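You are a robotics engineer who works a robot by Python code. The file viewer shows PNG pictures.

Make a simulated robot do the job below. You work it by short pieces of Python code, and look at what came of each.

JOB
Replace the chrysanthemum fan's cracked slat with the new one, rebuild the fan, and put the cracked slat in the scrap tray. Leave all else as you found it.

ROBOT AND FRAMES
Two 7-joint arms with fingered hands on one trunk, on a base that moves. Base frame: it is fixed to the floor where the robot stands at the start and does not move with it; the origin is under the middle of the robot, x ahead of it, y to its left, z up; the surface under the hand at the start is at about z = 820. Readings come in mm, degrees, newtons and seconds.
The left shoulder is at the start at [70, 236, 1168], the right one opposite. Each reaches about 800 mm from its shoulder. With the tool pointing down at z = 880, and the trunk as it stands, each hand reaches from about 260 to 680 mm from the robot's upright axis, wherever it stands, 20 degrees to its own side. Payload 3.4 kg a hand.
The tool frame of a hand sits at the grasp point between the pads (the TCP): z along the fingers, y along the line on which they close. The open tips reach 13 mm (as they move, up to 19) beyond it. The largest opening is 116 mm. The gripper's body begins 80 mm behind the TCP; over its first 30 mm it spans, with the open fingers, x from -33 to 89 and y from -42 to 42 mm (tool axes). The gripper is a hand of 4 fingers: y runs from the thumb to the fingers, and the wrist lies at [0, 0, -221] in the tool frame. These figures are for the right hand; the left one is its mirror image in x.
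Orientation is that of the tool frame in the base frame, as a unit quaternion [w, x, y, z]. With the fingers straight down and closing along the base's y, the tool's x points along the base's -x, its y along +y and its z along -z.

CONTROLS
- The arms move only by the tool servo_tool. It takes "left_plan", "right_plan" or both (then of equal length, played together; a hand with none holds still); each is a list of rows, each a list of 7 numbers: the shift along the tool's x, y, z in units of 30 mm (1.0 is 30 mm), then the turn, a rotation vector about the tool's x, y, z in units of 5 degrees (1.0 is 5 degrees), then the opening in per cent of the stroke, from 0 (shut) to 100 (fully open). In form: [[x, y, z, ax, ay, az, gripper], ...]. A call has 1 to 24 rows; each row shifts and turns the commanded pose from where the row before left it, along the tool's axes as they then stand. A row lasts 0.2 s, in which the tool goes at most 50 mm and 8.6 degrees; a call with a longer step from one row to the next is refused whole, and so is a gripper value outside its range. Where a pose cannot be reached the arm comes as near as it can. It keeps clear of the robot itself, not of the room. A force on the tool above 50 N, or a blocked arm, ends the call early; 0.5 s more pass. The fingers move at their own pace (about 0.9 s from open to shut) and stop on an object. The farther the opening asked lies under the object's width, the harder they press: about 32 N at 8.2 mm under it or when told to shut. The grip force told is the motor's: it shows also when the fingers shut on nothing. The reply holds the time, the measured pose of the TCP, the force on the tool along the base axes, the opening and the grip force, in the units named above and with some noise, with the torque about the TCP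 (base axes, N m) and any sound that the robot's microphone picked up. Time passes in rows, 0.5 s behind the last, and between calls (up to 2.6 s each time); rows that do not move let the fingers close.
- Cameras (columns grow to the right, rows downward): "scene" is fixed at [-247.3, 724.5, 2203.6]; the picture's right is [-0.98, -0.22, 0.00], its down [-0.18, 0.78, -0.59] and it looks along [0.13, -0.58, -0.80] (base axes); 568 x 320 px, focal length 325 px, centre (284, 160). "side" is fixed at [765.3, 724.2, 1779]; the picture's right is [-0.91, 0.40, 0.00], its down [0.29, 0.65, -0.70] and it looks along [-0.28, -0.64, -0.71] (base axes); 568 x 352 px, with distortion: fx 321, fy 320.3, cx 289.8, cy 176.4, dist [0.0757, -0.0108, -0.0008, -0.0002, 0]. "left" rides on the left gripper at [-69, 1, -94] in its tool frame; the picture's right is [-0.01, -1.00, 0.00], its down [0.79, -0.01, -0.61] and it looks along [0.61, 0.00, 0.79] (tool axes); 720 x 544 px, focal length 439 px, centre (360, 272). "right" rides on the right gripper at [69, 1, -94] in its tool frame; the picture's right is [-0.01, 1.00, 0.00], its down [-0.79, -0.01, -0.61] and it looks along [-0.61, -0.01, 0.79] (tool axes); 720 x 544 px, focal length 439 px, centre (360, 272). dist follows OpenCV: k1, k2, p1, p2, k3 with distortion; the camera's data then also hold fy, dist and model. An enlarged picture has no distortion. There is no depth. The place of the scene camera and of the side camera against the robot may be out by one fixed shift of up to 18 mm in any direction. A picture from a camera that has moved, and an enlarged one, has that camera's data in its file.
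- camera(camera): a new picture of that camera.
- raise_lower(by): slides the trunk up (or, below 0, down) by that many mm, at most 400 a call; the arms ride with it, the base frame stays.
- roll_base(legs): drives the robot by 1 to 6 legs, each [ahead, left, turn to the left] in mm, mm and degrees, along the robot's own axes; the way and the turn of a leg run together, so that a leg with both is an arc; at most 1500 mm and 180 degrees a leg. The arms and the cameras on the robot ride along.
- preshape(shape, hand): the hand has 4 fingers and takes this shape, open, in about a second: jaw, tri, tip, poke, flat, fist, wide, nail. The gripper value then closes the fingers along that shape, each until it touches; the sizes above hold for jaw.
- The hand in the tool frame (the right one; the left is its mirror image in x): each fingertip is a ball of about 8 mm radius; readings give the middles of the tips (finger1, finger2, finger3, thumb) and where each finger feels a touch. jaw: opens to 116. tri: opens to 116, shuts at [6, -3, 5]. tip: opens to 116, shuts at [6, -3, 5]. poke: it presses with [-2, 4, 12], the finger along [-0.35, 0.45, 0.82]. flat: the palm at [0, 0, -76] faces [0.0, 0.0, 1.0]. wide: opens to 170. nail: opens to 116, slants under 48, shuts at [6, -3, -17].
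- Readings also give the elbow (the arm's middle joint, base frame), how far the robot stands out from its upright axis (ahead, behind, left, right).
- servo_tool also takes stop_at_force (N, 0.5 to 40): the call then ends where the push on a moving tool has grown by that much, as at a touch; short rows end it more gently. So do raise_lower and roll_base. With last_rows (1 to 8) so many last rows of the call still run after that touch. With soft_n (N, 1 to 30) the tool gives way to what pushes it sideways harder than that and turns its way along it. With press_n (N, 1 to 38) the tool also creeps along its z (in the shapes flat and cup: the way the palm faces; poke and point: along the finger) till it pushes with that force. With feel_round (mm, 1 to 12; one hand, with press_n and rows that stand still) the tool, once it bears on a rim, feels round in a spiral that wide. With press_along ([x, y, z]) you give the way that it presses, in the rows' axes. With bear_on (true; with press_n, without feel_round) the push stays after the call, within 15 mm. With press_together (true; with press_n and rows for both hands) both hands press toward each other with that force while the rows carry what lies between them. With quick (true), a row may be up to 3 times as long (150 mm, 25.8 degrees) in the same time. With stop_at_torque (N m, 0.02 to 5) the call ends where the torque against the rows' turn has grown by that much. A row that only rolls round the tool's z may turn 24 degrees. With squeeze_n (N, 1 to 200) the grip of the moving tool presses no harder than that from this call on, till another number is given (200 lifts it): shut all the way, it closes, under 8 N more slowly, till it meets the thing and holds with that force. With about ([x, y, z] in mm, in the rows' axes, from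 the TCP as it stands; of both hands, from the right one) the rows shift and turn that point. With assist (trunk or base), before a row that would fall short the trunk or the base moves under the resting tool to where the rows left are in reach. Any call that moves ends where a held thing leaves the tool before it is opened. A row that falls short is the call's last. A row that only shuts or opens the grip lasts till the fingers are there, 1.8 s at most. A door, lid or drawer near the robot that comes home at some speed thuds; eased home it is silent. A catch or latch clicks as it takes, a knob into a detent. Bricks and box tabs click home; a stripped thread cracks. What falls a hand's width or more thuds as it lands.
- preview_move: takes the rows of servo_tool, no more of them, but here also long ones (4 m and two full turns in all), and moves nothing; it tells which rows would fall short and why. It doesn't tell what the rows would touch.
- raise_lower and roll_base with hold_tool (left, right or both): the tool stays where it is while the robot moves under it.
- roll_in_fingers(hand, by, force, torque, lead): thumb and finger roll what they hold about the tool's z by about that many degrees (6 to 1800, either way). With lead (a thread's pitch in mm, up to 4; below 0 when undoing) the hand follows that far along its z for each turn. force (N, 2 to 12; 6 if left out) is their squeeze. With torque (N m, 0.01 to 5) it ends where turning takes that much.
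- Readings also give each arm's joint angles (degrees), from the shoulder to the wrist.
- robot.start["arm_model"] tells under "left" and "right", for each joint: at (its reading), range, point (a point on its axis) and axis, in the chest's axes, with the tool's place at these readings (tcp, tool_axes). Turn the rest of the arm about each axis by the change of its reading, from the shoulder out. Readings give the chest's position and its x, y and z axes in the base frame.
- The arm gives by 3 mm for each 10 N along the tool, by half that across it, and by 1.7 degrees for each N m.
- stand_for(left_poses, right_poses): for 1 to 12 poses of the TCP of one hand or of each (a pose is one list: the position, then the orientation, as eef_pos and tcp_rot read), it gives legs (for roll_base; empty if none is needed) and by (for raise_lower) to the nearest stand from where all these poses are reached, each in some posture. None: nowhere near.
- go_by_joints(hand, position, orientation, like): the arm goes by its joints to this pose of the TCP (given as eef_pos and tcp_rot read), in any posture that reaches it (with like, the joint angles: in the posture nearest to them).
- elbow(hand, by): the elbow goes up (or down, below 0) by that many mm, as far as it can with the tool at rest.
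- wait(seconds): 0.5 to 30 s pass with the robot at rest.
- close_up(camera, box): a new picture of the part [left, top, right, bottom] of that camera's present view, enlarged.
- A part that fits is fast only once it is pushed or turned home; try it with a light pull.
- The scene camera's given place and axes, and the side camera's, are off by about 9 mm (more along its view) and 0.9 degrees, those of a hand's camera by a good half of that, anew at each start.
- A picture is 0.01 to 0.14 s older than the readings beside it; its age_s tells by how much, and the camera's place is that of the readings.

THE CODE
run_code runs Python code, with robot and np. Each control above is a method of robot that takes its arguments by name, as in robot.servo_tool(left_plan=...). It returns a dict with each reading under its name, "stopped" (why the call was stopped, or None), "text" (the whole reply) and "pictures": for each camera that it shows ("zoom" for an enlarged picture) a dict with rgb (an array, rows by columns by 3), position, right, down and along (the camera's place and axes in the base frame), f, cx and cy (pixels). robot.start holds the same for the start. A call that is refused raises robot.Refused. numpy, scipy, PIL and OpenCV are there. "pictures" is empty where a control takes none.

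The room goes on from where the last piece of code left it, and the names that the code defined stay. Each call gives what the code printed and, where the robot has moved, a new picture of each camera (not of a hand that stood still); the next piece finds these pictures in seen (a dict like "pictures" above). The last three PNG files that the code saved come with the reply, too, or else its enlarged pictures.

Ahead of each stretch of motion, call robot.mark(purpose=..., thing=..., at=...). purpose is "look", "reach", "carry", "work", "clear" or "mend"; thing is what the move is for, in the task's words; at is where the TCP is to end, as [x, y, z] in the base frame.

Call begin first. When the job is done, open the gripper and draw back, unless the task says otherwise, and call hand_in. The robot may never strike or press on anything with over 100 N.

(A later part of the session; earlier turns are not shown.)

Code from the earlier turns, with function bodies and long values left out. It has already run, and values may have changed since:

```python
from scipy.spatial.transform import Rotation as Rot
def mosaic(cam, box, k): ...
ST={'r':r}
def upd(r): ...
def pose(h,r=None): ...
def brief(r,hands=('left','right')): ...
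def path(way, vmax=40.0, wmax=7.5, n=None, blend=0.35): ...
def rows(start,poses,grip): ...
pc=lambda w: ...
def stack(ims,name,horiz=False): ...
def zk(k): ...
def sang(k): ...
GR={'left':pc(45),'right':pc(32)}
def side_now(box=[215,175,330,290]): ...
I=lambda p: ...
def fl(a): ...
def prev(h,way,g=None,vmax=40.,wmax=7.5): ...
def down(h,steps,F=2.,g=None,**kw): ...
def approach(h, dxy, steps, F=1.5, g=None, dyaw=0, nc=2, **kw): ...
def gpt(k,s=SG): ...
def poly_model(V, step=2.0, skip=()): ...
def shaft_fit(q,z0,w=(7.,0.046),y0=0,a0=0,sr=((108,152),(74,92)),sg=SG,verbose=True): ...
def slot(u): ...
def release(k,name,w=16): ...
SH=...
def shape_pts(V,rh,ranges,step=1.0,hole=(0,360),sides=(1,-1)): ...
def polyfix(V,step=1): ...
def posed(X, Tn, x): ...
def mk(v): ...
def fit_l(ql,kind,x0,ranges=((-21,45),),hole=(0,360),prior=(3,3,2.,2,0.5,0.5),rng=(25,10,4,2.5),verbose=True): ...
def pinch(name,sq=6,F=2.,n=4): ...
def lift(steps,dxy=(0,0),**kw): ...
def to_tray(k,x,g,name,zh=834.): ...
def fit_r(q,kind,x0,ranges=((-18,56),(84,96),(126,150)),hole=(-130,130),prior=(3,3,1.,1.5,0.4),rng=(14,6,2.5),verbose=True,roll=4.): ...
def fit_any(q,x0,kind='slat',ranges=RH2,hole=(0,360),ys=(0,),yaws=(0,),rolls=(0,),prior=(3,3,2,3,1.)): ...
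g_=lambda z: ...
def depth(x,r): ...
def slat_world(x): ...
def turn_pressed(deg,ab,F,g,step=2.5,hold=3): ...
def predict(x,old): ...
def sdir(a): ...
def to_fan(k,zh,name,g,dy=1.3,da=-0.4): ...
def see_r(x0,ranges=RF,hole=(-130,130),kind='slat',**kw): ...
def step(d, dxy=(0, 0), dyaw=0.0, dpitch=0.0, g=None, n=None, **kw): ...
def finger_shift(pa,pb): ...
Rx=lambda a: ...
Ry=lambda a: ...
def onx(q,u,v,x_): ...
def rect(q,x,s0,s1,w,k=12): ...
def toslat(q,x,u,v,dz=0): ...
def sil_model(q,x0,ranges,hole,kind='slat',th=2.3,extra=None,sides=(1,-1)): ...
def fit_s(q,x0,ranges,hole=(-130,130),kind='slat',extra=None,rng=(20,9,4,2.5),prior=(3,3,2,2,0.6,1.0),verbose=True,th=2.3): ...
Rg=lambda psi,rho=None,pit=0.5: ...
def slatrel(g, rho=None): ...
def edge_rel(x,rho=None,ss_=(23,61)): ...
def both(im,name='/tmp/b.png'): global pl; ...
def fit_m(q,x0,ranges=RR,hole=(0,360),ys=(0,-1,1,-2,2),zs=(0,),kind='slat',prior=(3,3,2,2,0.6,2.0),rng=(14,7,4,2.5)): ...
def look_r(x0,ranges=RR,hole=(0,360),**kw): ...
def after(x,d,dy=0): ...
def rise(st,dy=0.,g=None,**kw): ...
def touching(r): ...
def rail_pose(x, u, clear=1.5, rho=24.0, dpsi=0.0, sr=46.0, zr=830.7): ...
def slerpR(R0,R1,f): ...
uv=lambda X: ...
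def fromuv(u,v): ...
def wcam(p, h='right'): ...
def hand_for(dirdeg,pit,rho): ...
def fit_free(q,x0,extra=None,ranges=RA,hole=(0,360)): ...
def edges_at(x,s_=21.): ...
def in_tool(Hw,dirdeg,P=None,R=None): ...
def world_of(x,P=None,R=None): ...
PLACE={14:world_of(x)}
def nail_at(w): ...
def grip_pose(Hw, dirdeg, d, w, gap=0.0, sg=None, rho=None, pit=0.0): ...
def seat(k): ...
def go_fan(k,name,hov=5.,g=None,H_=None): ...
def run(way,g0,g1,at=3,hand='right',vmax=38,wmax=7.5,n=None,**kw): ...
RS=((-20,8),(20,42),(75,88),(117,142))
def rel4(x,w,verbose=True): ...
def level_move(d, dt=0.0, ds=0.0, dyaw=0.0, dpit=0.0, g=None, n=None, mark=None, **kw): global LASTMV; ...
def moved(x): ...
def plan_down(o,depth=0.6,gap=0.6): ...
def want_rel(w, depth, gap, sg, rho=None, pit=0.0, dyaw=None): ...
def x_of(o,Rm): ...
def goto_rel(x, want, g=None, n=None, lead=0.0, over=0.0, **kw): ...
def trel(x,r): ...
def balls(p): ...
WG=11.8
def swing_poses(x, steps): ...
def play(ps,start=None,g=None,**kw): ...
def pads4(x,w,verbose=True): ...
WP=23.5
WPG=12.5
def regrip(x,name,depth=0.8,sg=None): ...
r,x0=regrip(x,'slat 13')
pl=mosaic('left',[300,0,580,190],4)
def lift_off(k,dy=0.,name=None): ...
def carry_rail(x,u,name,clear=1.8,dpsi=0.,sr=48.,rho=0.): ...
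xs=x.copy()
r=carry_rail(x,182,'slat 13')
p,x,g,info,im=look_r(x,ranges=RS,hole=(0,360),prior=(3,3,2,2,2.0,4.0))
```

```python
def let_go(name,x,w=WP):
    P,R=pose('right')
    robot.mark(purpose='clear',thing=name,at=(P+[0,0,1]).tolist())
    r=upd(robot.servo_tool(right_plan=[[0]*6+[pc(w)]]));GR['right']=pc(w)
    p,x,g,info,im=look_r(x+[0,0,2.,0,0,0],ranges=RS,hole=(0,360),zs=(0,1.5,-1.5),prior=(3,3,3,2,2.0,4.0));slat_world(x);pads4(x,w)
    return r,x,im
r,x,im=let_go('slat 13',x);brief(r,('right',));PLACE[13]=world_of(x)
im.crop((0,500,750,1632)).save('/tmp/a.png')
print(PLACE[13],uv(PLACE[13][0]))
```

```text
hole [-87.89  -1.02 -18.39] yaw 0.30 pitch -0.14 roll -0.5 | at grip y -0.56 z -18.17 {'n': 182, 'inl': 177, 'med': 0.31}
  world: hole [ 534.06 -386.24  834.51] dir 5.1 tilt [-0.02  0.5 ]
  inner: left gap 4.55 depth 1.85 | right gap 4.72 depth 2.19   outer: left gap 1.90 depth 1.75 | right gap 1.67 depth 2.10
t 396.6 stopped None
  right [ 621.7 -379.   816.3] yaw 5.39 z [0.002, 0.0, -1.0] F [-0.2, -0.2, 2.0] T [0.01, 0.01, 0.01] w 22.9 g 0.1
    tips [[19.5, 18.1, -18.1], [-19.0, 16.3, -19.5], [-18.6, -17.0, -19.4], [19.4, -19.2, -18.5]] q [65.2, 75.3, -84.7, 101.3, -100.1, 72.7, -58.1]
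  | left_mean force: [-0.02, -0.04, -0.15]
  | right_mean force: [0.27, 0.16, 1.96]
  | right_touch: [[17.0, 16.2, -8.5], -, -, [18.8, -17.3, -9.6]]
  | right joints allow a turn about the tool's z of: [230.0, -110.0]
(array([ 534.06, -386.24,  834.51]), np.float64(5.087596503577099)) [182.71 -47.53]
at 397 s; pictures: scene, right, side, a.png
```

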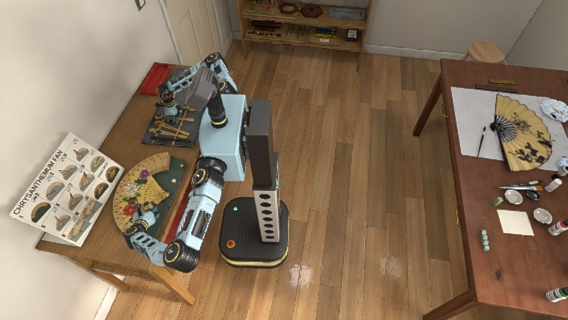

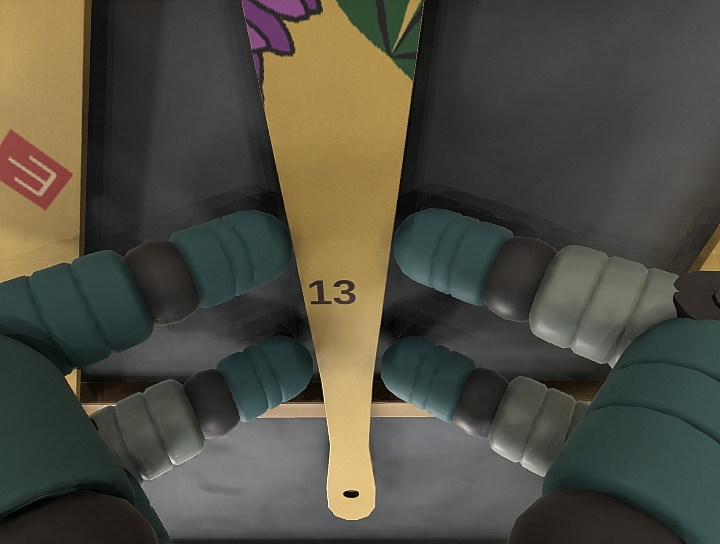

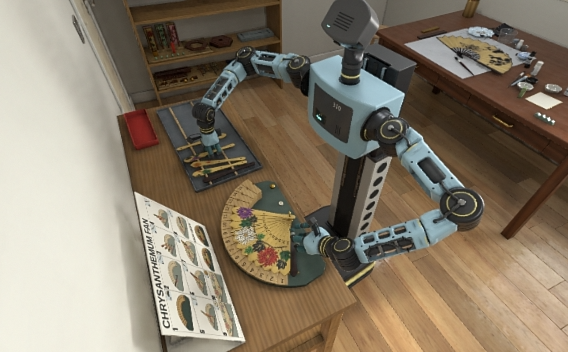

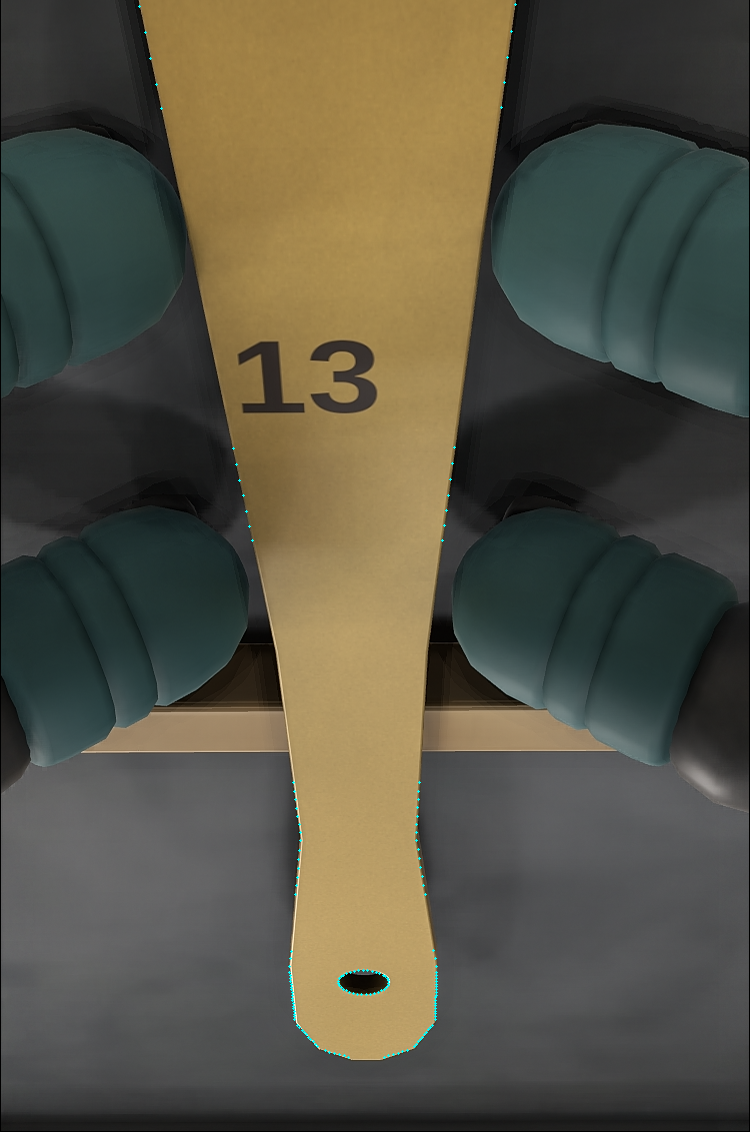

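```python
RHO=18.5;SG=88.;WO=16.3
HUB=np.array([464.3,107.0])
def seat(k): return np.r_[HUB,867.1-2.4*(13-k)],sang(k)+0.6
def reach_slat(k,name=None):
    name=name or 'slat %d'%k
    P,R=pose('right');Hw,dr=seat(k);Pn,Rn=grip_pose(Hw,dr,0.4,WO,gap=0.9,pit=0.2);d=Pn[:2]-P[:2];L=np.linalg.norm(d);d/=L
    way=[(P+[0,0,24],R),(np.r_[P[:2]+(L-230)*d,888],slerpR(R,Rn,0.55)),(np.r_[Pn[:2]-30*d,890],slerpR(R,Rn,0.98)),(Pn+[0,0,18],Rn),(Pn+[0,0,5],Rn)]
    robot.mark(purpose='reach',thing=name,at=Pn.tolist())
    r=run(way,GR['right'],pc(WO),at=4,squeeze_n=2.5);assert r['stopped'] is None,r['stopped']
    p,x,g,info,im=look_r(in_tool(Hw,dr,Pn+[0,0,5],Rn),ranges=RS,hole=(0,360),zs=(0,1.5,-1.5));slat_world(x);rel4(x,WO)
    return r,p,x,info,im
def settle(k,x):
    dep=0.4+0.08*(13-k);want=want_rel(WO,dep,0.9,float(np.clip(-x[0]-1.0,85,90)))
    r=goto_rel(x,want,n=3)
    p,x,g,info,im=look_r(x_of(*want),ranges=RS,hole=(0,360),zs=(0,1.,-1.));o=rel4(x,WO)
    return r,p,x,info,im,o,dep
def views(im,name='/tmp/a.png'):
    global pl
    pl=mosaic('left',[300,0,580,190],4);stack([im.resize((525,1142)),I(pl).crop((200,0,1000,760))],name,True)
r,p,x,info,im=reach_slat(12);brief(r,('right',))
assert info['inl']>0.8*info['n']
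r,p,x,info,im,o,dep=settle(12,x);brief(r,('right',));views(im)
```

```text
hole [-85.65  -9.11  -8.66] yaw 4.27 pitch 1.32 roll -18.3 | at grip y -2.73 z -10.63 {'n': 177, 'inl': 167, 'med': 0.2}
  world: hole [463.9  106.41 864.54] dir -32.1 tilt [0.34 0.23]
  inner: nail gap 2.12 depth -0.01 | pad gap 5.55 depth 0.62   outer: nail gap 2.24 depth -0.07 | pad gap -0.25 depth 0.56
t 400.0 stopped None
  right [537.1  61.4 854.1] yaw -27.60 z [0.15, 0.272, -0.95] F [-0.3, 0.0, -0.2] T [0.01, 0.02, 0.01] w 16.4 g 0.0
    tips [[18.8, 16.7, -16.9], [-17.9, 16.2, -16.9], [-19.5, -17.3, -17.3], [18.4, -16.2, -16.9]] q [67.1, 17.5, -85.8, 102.0, -121.9, 76.4, 32.1]
  | right joints allow a turn about the tool's z of: [170.0, -210.0]
  move: down 0.54 side [-0.2   1.19 -0.39] turn [ 0.13 -0.03  0.19]
  hole [-85.97 -10.49  -7.41] yaw 4.18 pitch 1.53 roll -18.6 | at grip y -4.22 z -9.70 {'n': 177, 'inl': 168, 'med': 0.21}
  inner: nail gap 0.39 depth -0.54 | pad gap 7.22 depth 0.22   outer: nail gap 0.49 depth -0.46 | pad gap 1.42 depth 0.30
t 401.4 stopped None
  right [537.2  60.8 855.5] yaw -27.60 z [0.15, 0.28, -0.948] F [-0.2, -0.2, 0.0] T [0.0, 0.01, -0.01] w 16.4 g 0.0
    tips [[18.8, 16.7, -16.9], [-17.9, 16.2, -16.9], [-19.5, -17.3, -17.3], [18.4, -16.2, -16.9]] q [66.9, 18.2, -85.6, 102.7, -122.0, 75.9, 32.1]
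  | right joints allow a turn about the tool's z of: [170.0, -210.0]
at 401 s; pictures: scene, right, side, a.png
```

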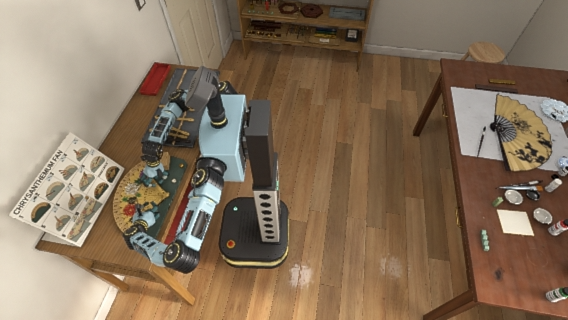

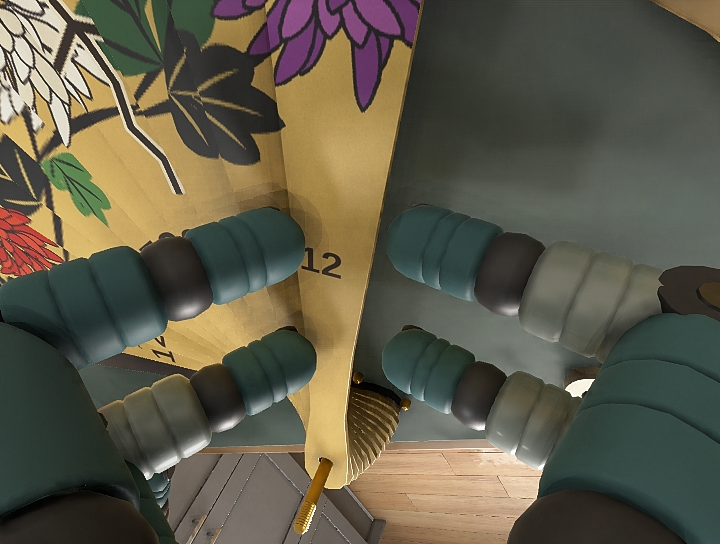

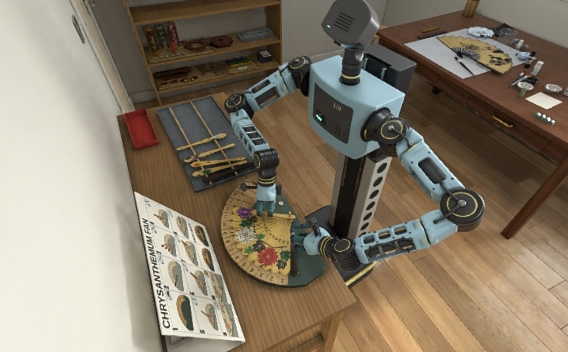

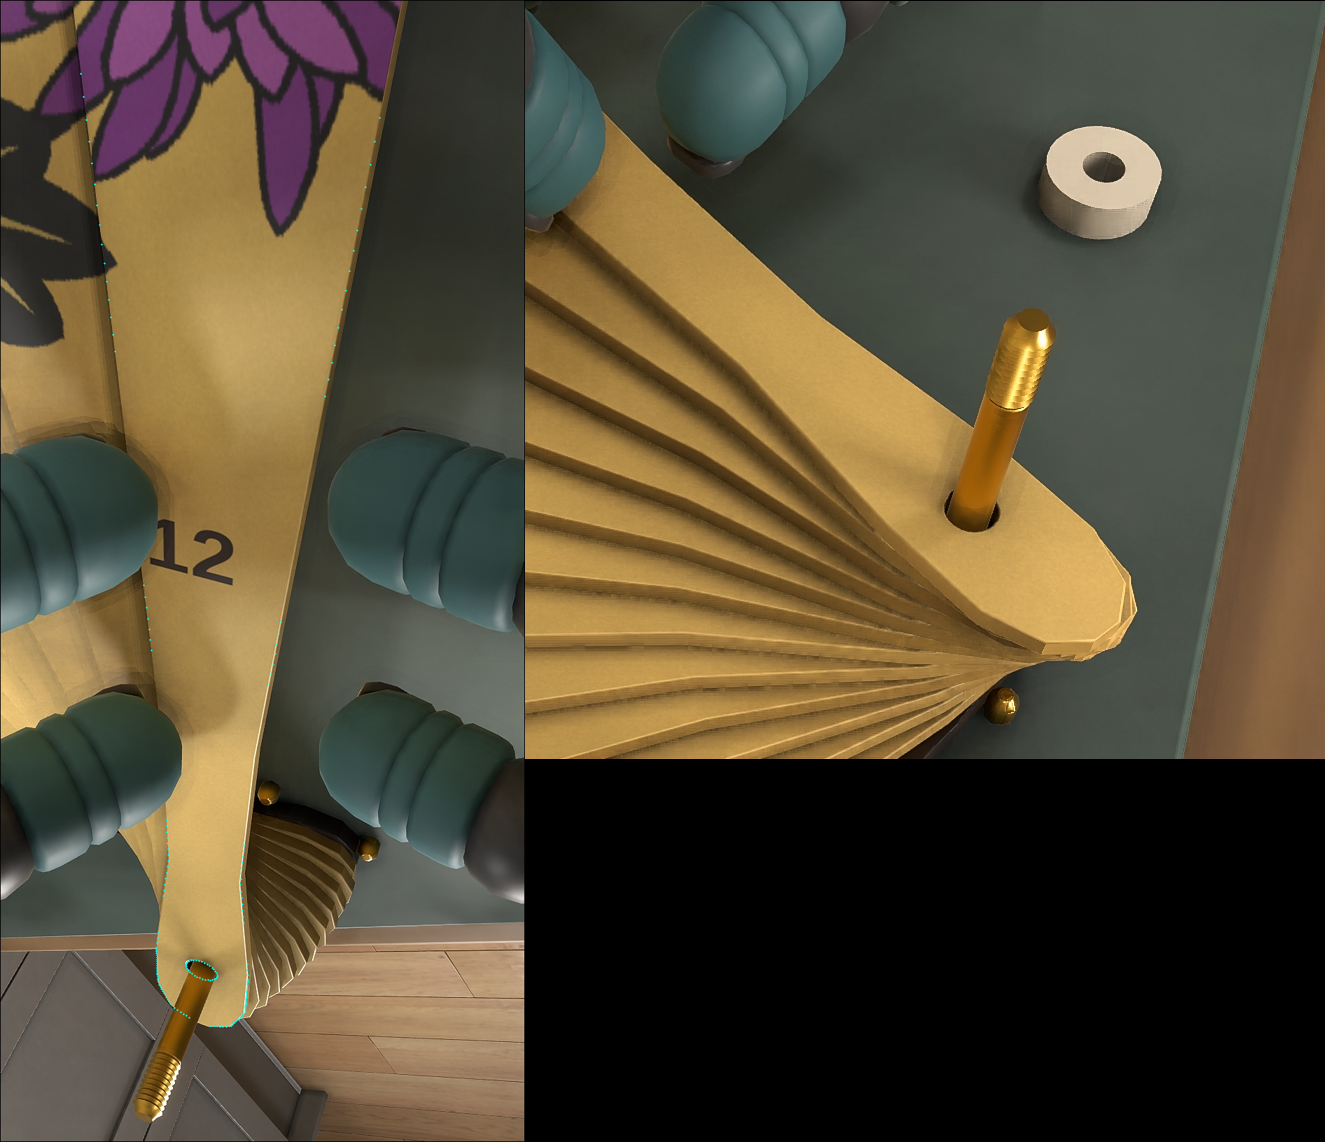

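```python
def trim(k,x,o,dep):
    d=dep-o[:,1].mean();dt=o[:,0].mean()-0.9
    if d<0.35 and d>-0.7 and o[:,0].min()>0.1 and o[1,2]>-0.5: return ST['r'],x,o
    r=level_move(d+0.2*np.sign(d),dt=dt if abs(dt)>0.4 else 0,n=1)
    p,x,g,info,im=look_r(moved(x),ranges=RS,hole=(0,360),zs=(0,1.,-1.));return r,x,rel4(x,WO)
def nip(k,x):
    r=upd(robot.servo_tool(right_plan=[[0]*6+[pc(WG)]]*3));GR['right']=pc(WG)
    p,x,g,info,im=look_r(x+[0,0,-0.6,0,0,-1],ranges=RS,hole=(0,360),zs=(0,1.,-1.),prior=(3,3,2,2,1.0,4.0));o=rel4(x,WG);trel(x,r)
    print('  w',r['right_grip_width'],'g',r['right_grasp_force'],'F',r.get('right_mean force'),r['right_fingertips'])
    return r,x,o,im
r,x,o=trim(12,x,o,dep)
assert 0.05<o[:,1].mean()<1.3
r,x,o,im=nip(12,x);views(im)
```

```text
hole [-85.69 -10.37  -9.48] yaw 4.24 pitch 1.30 roll -18.6 | at grip y -4.05 z -11.42 {'n': 177, 'inl': 166, 'med': 0.23}
  inner: nail gap 1.13 depth 1.11 | pad gap 6.52 depth 1.90   outer: nail gap 1.22 depth 1.03 | pad gap 0.74 depth 1.82
  hole [-85.69  -9.42  -9.58] yaw 3.85 pitch 1.40 roll -19.2 | at grip y -3.67 z -11.68 {'n': 176, 'inl': 170, 'med': 0.21}
  inner: nail gap -0.43 depth 1.81 | pad gap 3.87 depth 1.43   outer: nail gap -0.57 depth 1.84 | pad gap -1.69 depth 1.46
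  touches in slat frame [[107.4, 9.8, 0.2], None, [67.0, -7.5, -0.3], [102.5, -9.7, -1.5]]
  w 14.6 g 2.5 F [0.03, 0.05, 0.15] [[19.3, 13.4, -17.7], [-19.4, 13.0, -18.9], [-19.1, -15.3, -17.5], [19.0, -15.3, -17.2]]
at 403 s; pictures: scene, side, a.png
```

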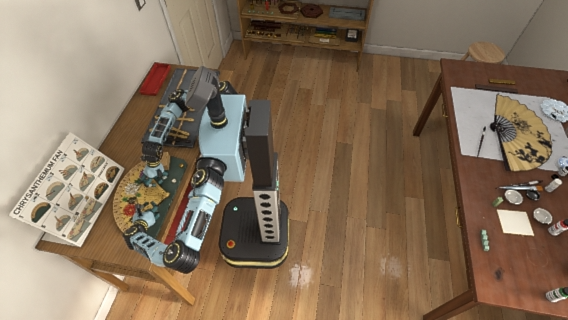

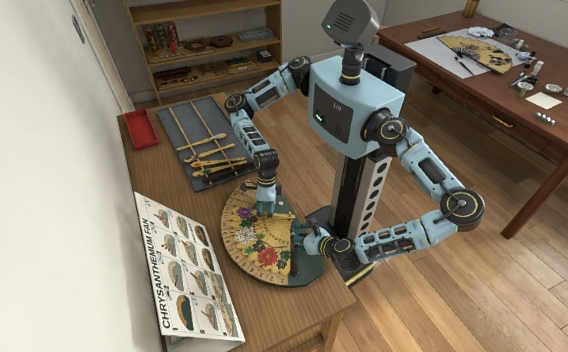

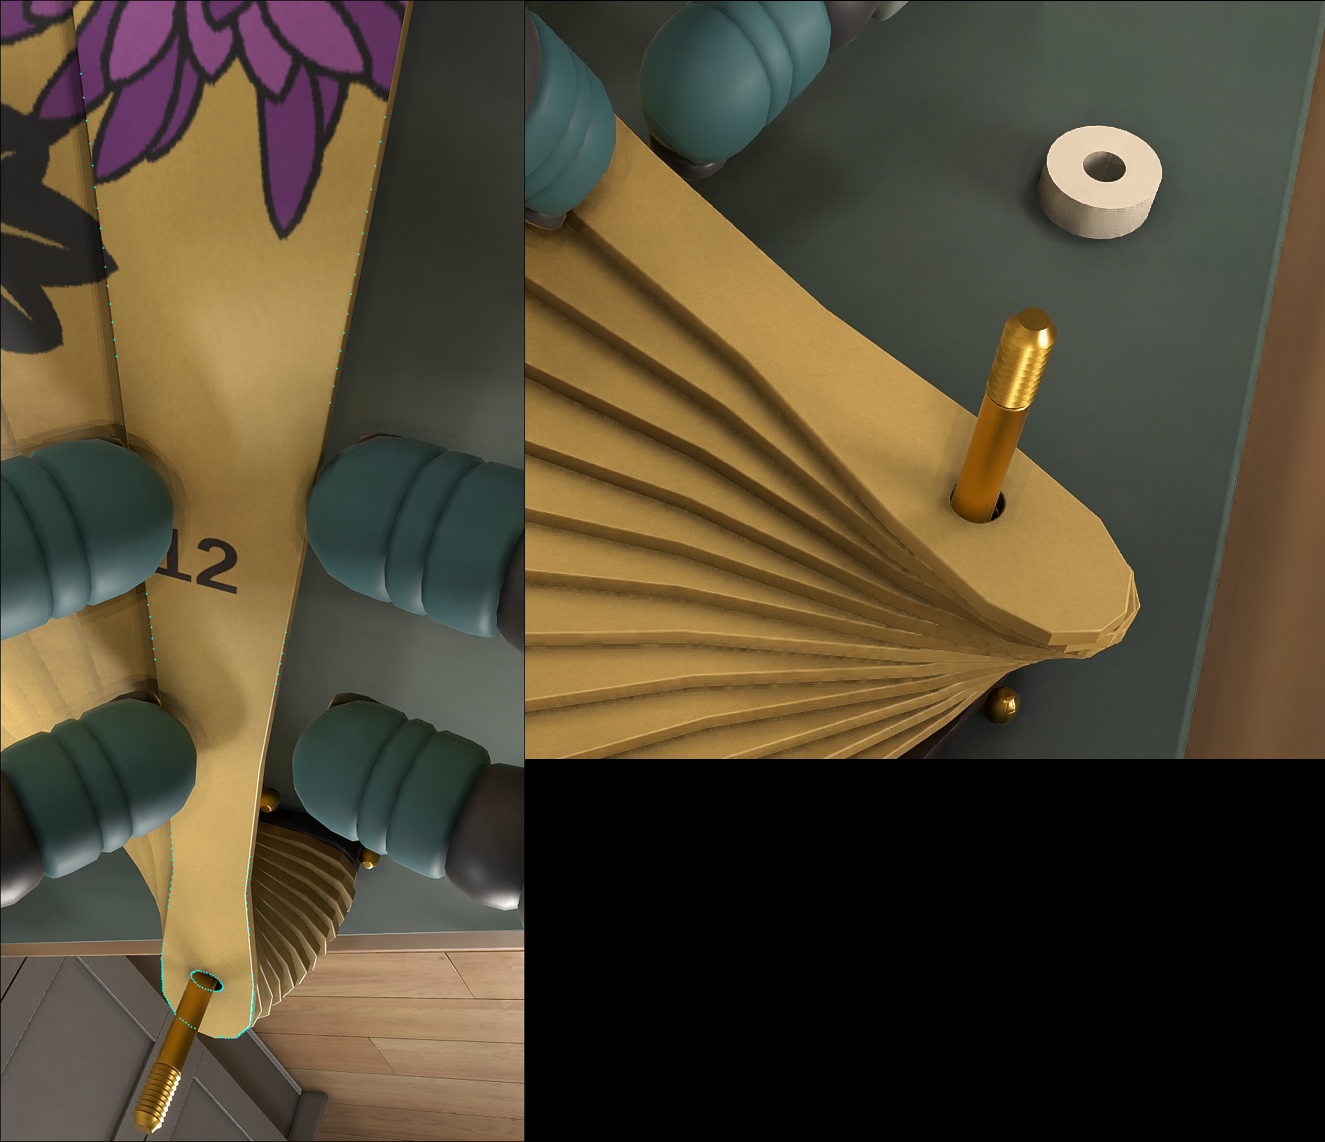

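```python
def swing(k,x,name=None):
    name=name or 'slat %d'%k;TURN=-25.5
    st=[(0.8,0,0.4),(2.6,0,1.0),(4.8,0,1.5),(6.3,TURN*0.03,1.5)]+[(6.7,TURN*a,1.5) for a in (0.15,0.34,0.55,0.75,0.91,0.99)]+[(5.6,TURN,1.1),(4.0,TURN,0.6),(2.9,TURN,0.2),(2.6,TURN,0.)]
    ps=swing_poses(x,st);P,R=pose('right')
    robot.mark(purpose='carry',thing=name+': swing it on the post to a free step',at=(P+R@ps[-1][0]).tolist())
    r=play(ps);print('  swing:',r['stopped'],touching(r),r['right_wrist_force'])
    p,x,g,info,im=look_r(x,ranges=RS,hole=(0,360),zs=(0,1.,-1.),prior=(3,3,2,2,2.0,4.0));rel4(x,WG);slat_world(x)
    return r,x,info,im
def regrip2(x,name):
    r,x0=regrip(x,name,depth=-0.3,sg=87.5)
    p,x,g,info,im=look_r(x0,ranges=RS,hole=(0,360),zs=(0,1.,-1.),prior=(3,3,2,2,2.0,3.0));o=pads4(x,WP);slat_world(x)
    return r,x,o,info,im
r,x,info,im=swing(12,x)
assert r['stopped'] is None and 0 in touching(r) and 3 in touching(r) and info['inl']>0.75*info['n']
r,x,o,info,im=regrip2(x,'slat 12');brief(r,('right',));views(im);I(side_now()).save('/tmp/c.png')
```

```text
swing: stopped in row 14 (right hand): the held thing left the tool; the commanded pose is now the measured one [0, 2] [0.1, -0.3, 0.5]
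  hole [-85.6  -10.08  -8.89] yaw 4.16 pitch 0.43 roll -23.1 | at grip y -3.87 z -9.54 {'n': 176, 'inl': 155, 'med': 0.36}
  inner: nail gap -1.32 depth -0.21 | pad gap 4.73 depth 1.13   outer: nail gap -1.51 depth -1.03 | pad gap -0.77 depth 0.32
  world: hole [466.32 106.84 865.35] dir -57.4 tilt [2.34 4.64]
Traceback (most recent call last):
  File "code173", line 15, in <module>
    assert r['stopped'] is None and 0 in touching(r) and 3 in touching(r) and info['inl']>0.75*info['n']
           ^^^^^^^^^^^^^^^^^^^^^^^^^^^^^^^^^^^^^^^^^^^^^^^^^^^^^^^^^^^^^^^^^^^^^^^^^^^^^^^^^^^^^^^^^^^^^
AssertionError
at 407 s; pictures: scene, right, side, 1568_zoom.png, 1569_zoom.png, 1570_zoom.png
```

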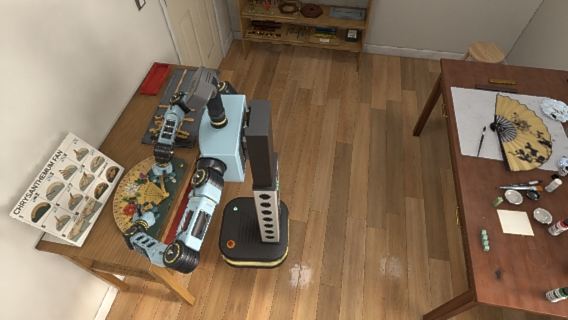

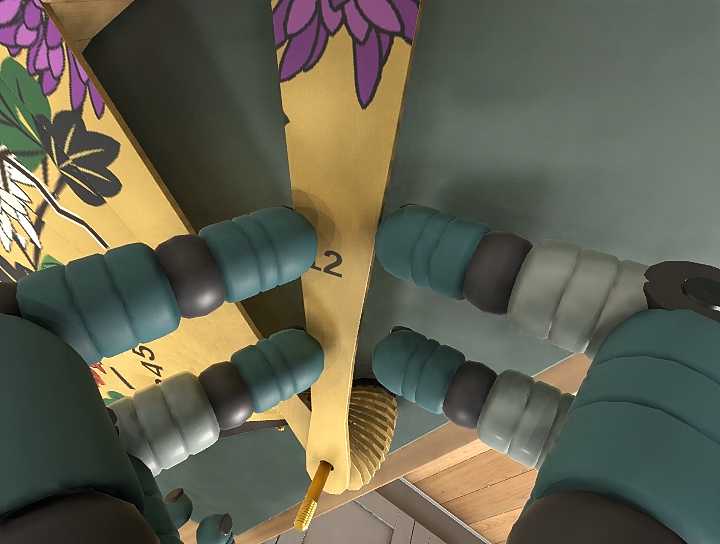

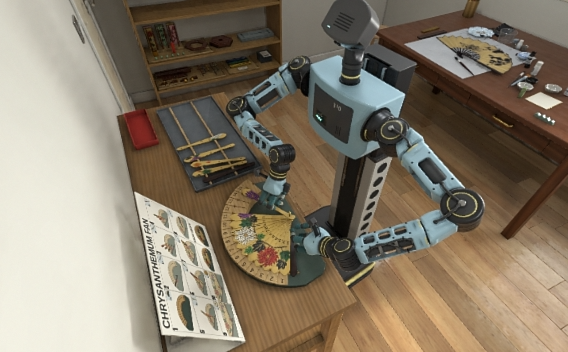

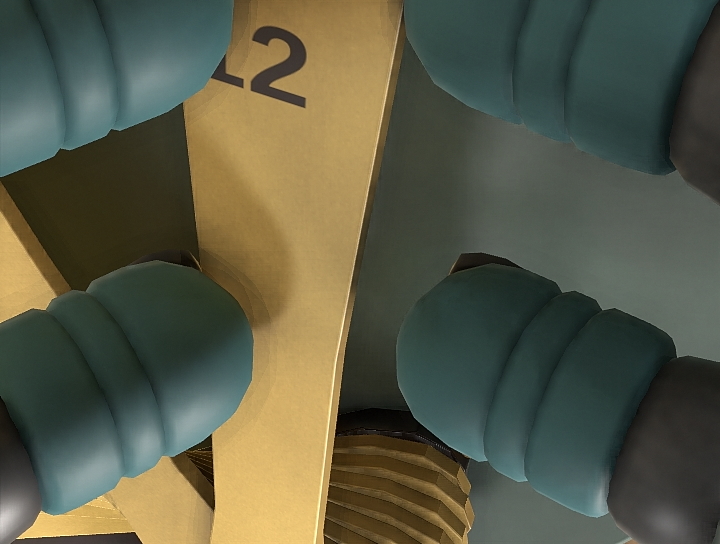

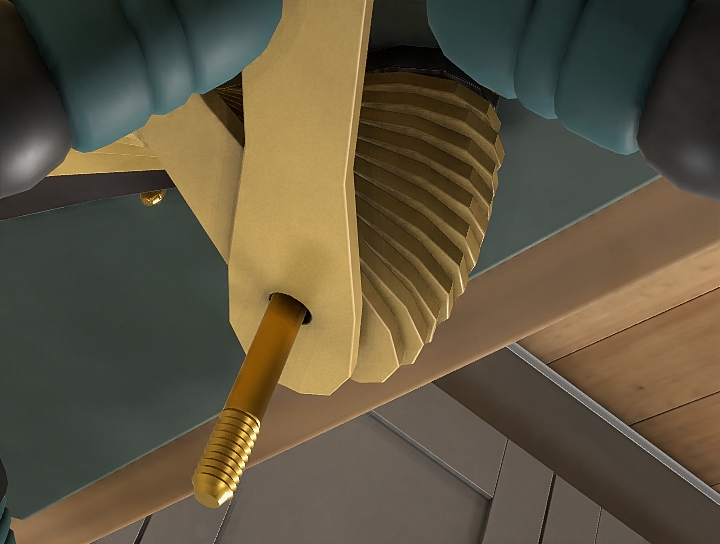

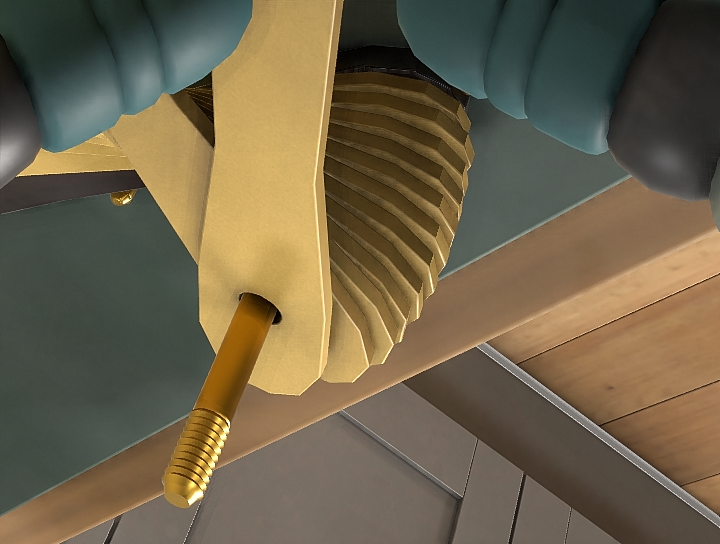

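```python
r,x,o,info,im=regrip2(x,'slat 12');brief(r,('right',));views(im);I(side_now()).save('/tmp/c.png')
```

```text
hole [-86.59   0.06 -15.18] yaw 0.05 pitch 0.30 roll 4.2 | at grip y 0.14 z -15.63 {'n': 182, 'inl': 167, 'med': 0.27}
  inner: left gap 5.40 depth 0.85 | right gap 3.96 depth -2.10   outer: left gap 2.56 depth 1.05 | right gap 1.09 depth -1.90
  world: hole [466.04 105.95 866.22] dir -57.2 tilt [2.62 0.24]
t 408.8 stopped None
  right [512.3  32.1 854.6] yaw -57.19 z [-0.044, -0.076, -0.996] F [0.1, -0.1, 0.0] T [0.0, 0.01, 0.02] w 23.2 g 0.0
    tips [[19.1, 20.7, -18.3], [-19.2, 20.4, -17.3], [-18.9, -19.9, -16.9], [18.7, -20.1, -17.0]] q [65.6, 7.2, -80.9, 89.2, -112.1, 99.4, 56.9]
  | right joints allow a turn about the tool's z of: [120.0, -230.0]
at 409 s; pictures: scene, right, side, a.png, c.png
```

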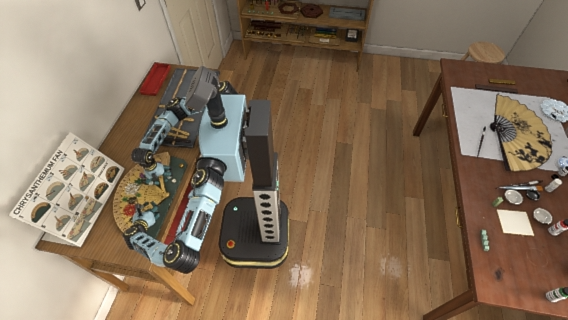

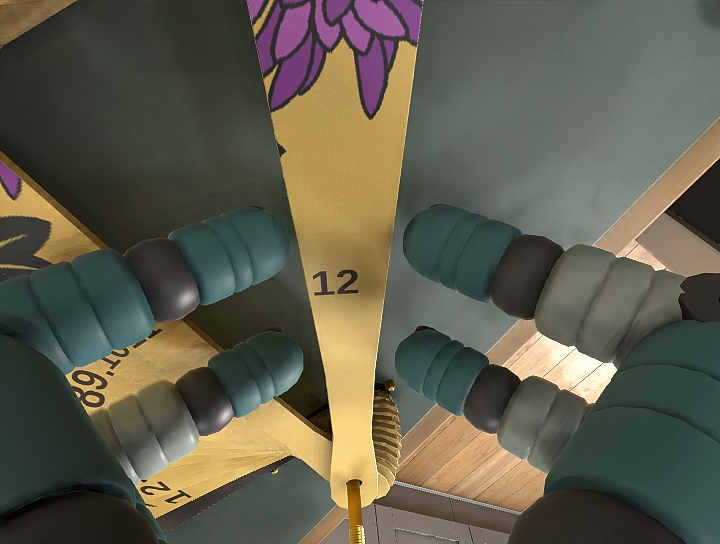

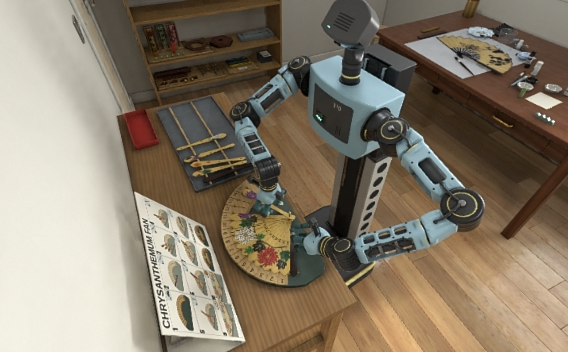

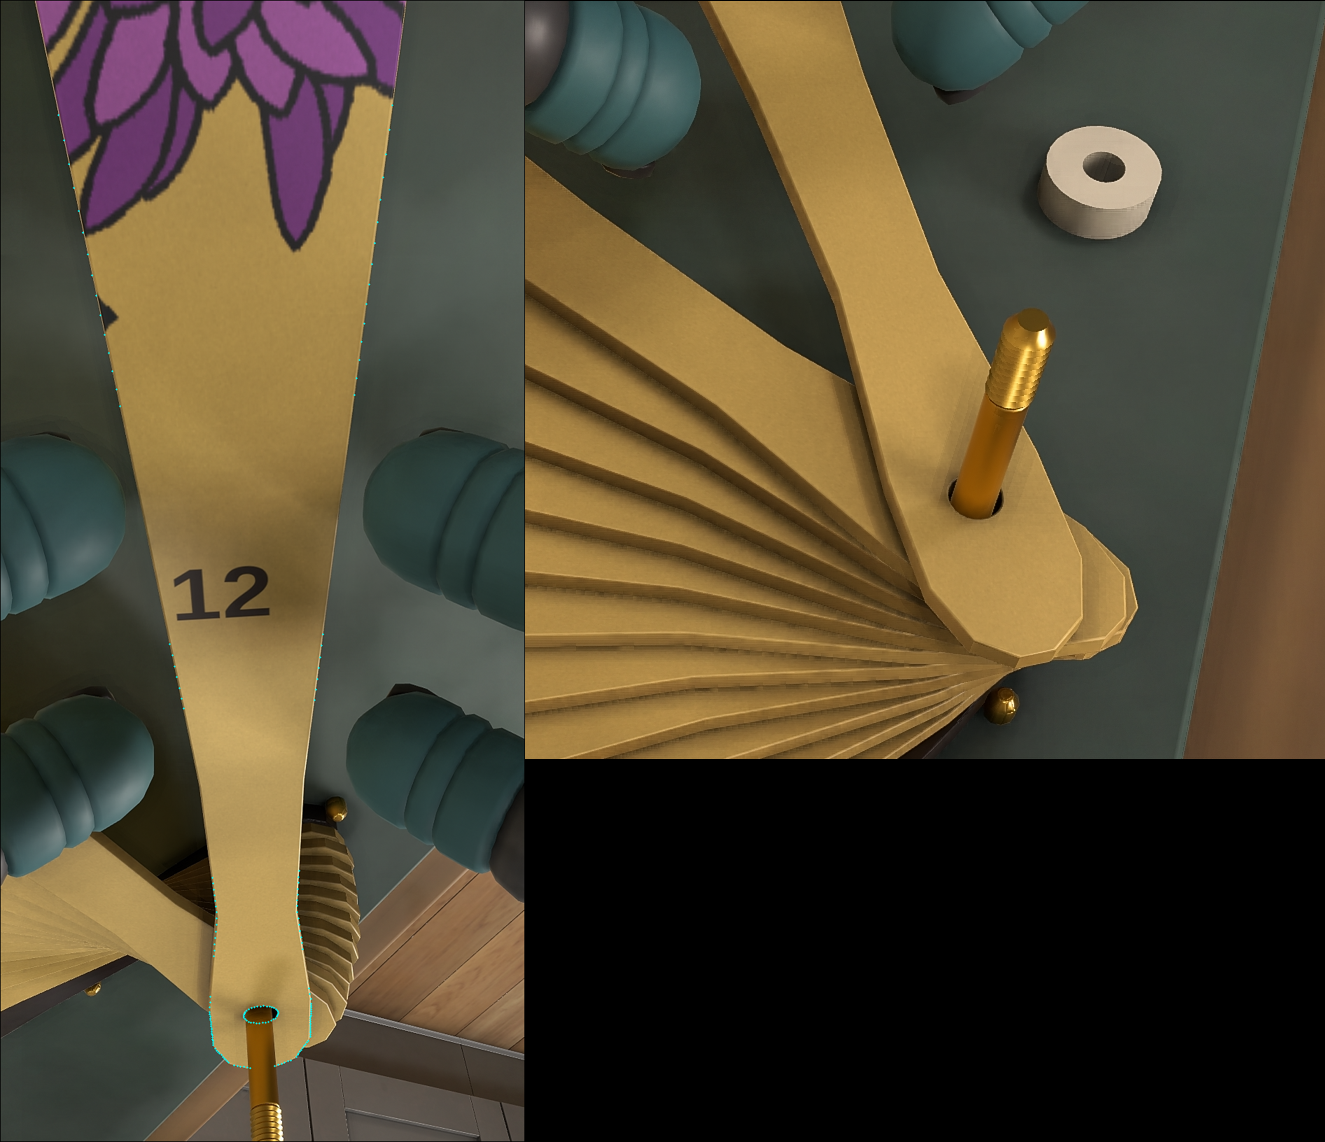

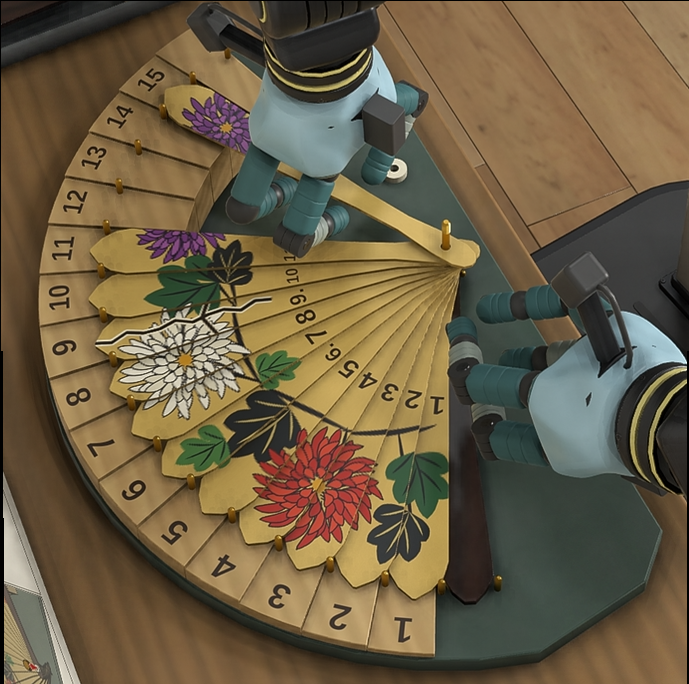

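```python
def pad_close(x,depth=0.3,yc=-0.3,n=2,wo=None,wg=None,force=False):
    # small last correction (if any), then close on the edges
    wo=wo or WP;wg=wg or WPG
    Rm=Rot.from_euler('ZYX',x[3:6],degrees=True).as_matrix();g=x[:3]+Rm[:,0]*(-x[0]/Rm[0,0]);Pt=g-Rm@np.array([0,yc,-16.2-depth]);Pt[0]=0
    big=np.abs(Pt[1])>0.6 or np.abs(Pt[2])>0.8 or abs(x[5])>2.2 or abs(x[4])>1.5 or abs(x[3])>0.8 or force
    pl_=rows((np.zeros(3),np.eye(3)),[(Pt*f,slerpR(np.eye(3),Rm,f)) for f in (0.7,1.)],np.full(2,pc(wo))) if big else []
    x0=np.r_[x[0],yc,-16.2-depth-1.3,0,0,0] if big else x+[0,0,-1.3,0,0,0]
    r=upd(robot.servo_tool(right_plan=pl_+[[0]*6+[pc(wg)]]*3));GR['right']=pc(wg)
    p,x,g,info,im=look_r(x0,ranges=RS,hole=(0,360),zs=(0,1.,-1.),prior=(3,3,2,2,2.0,4.0));trel(x,r)
    print('  corr',big,Pt.round(1),'w',r['right_grip_width'],'g',r['right_grasp_force'],'F',r.get('right_mean force'),touching(r))
    return r,x,info,im
def carry_rail(x,u,name,clear=1.6,dpsi=0.,sr=48.,rho=0.):
    P,R=pose('right');Pt,Rt=rail_pose(x,u,clear=clear,rho=rho-x[5],dpsi=dpsi,sr=sr,zr=832.2);d=Pt[:2]-P[:2];L=np.linalg.norm(d);d/=L
    zt=max(P[2]+3,884)
    way=[(np.r_[P[:2]+14*d,zt],slerpR(R,Rt,0.03)),(np.r_[P[:2]+max(190,L-250)*d,zt+2],slerpR(R,Rt,0.6)),(np.r_[Pt[:2]-40*d,Pt[2]+40],slerpR(R,Rt,0.98)),(Pt+[0,0,18],Rt),(Pt+[0,0,3],Rt)]
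    robot.mark(purpose='carry',thing=name+': to the rails of the tray',at=Pt.tolist())
    w=[pose('right')]+way;ps=path(w,38,7)+[(Pt+[0,0,0.8],Rt),(Pt,Rt)]
    r=upd(robot.servo_tool(right_plan=rows(w[0],ps,np.full(len(ps),GR['right']))));print('target',Pt,len(ps));return r
def off_and_park(k,x,u,name=None,**kw):
    name=name or 'slat %d'%k;xs=x.copy()
    r=lift_off(k,name=name+': off the post')
    p,x,g,info,im=look_r(x,ranges=RS,hole=(0,360),prior=(3,3,2,2,2.0,4.0));slat_world(x)
    assert r['stopped'] is None and len(touching(r))>=3 and abs(x[4]-xs[4])<1.5
    r=carry_rail(x,u,name,**kw);brief(r,('right',))
    p,x,g,info,im=look_r(x,ranges=RS,hole=(0,360),prior=(3,3,2,2,2.0,4.0));slat_world(x)
    return r,x,im
r,x,info,im=pad_close(x);views(im)
assert len(touching(r))>=3 and info['inl']>0.8*info['n'] and abs(x[5])<5 and -20.5<x[2]<-15.5
r,x,im=off_and_park(12,x,308)
```

```text
hole [-87.11  -0.22 -21.45] yaw 0.22 pitch -1.66 roll 0.1 | at grip y 0.12 z -18.92 {'n': 181, 'inl': 156, 'med': 0.33}
  touches in slat frame [[106.3, 9.1, 1.2], [69.5, 6.7, 1.3], [69.3, -8.4, 1.0], [106.2, -11.3, 1.1]]
  corr True [ 0.  -0.8  0.9] w 16.9 g 5.3 F [0.19, 0.17, 0.01] [0, 1, 2, 3]
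Traceback (most recent call last):
  File "code175", line 29, in <module>
    assert len(touching(r))>=3 and info['inl']>0.8*info['n'] and abs(x[5])<5 and -20.5<x[2]<-15.5
           ^^^^^^^^^^^^^^^^^^^^^^^^^^^^^^^^^^^^^^^^^^^^^^^^^^^^^^^^^^^^^^^^^^^^^^^^^^^^^^^^^^^^^^
AssertionError
at 411 s; pictures: scene, right, side, a.png
```

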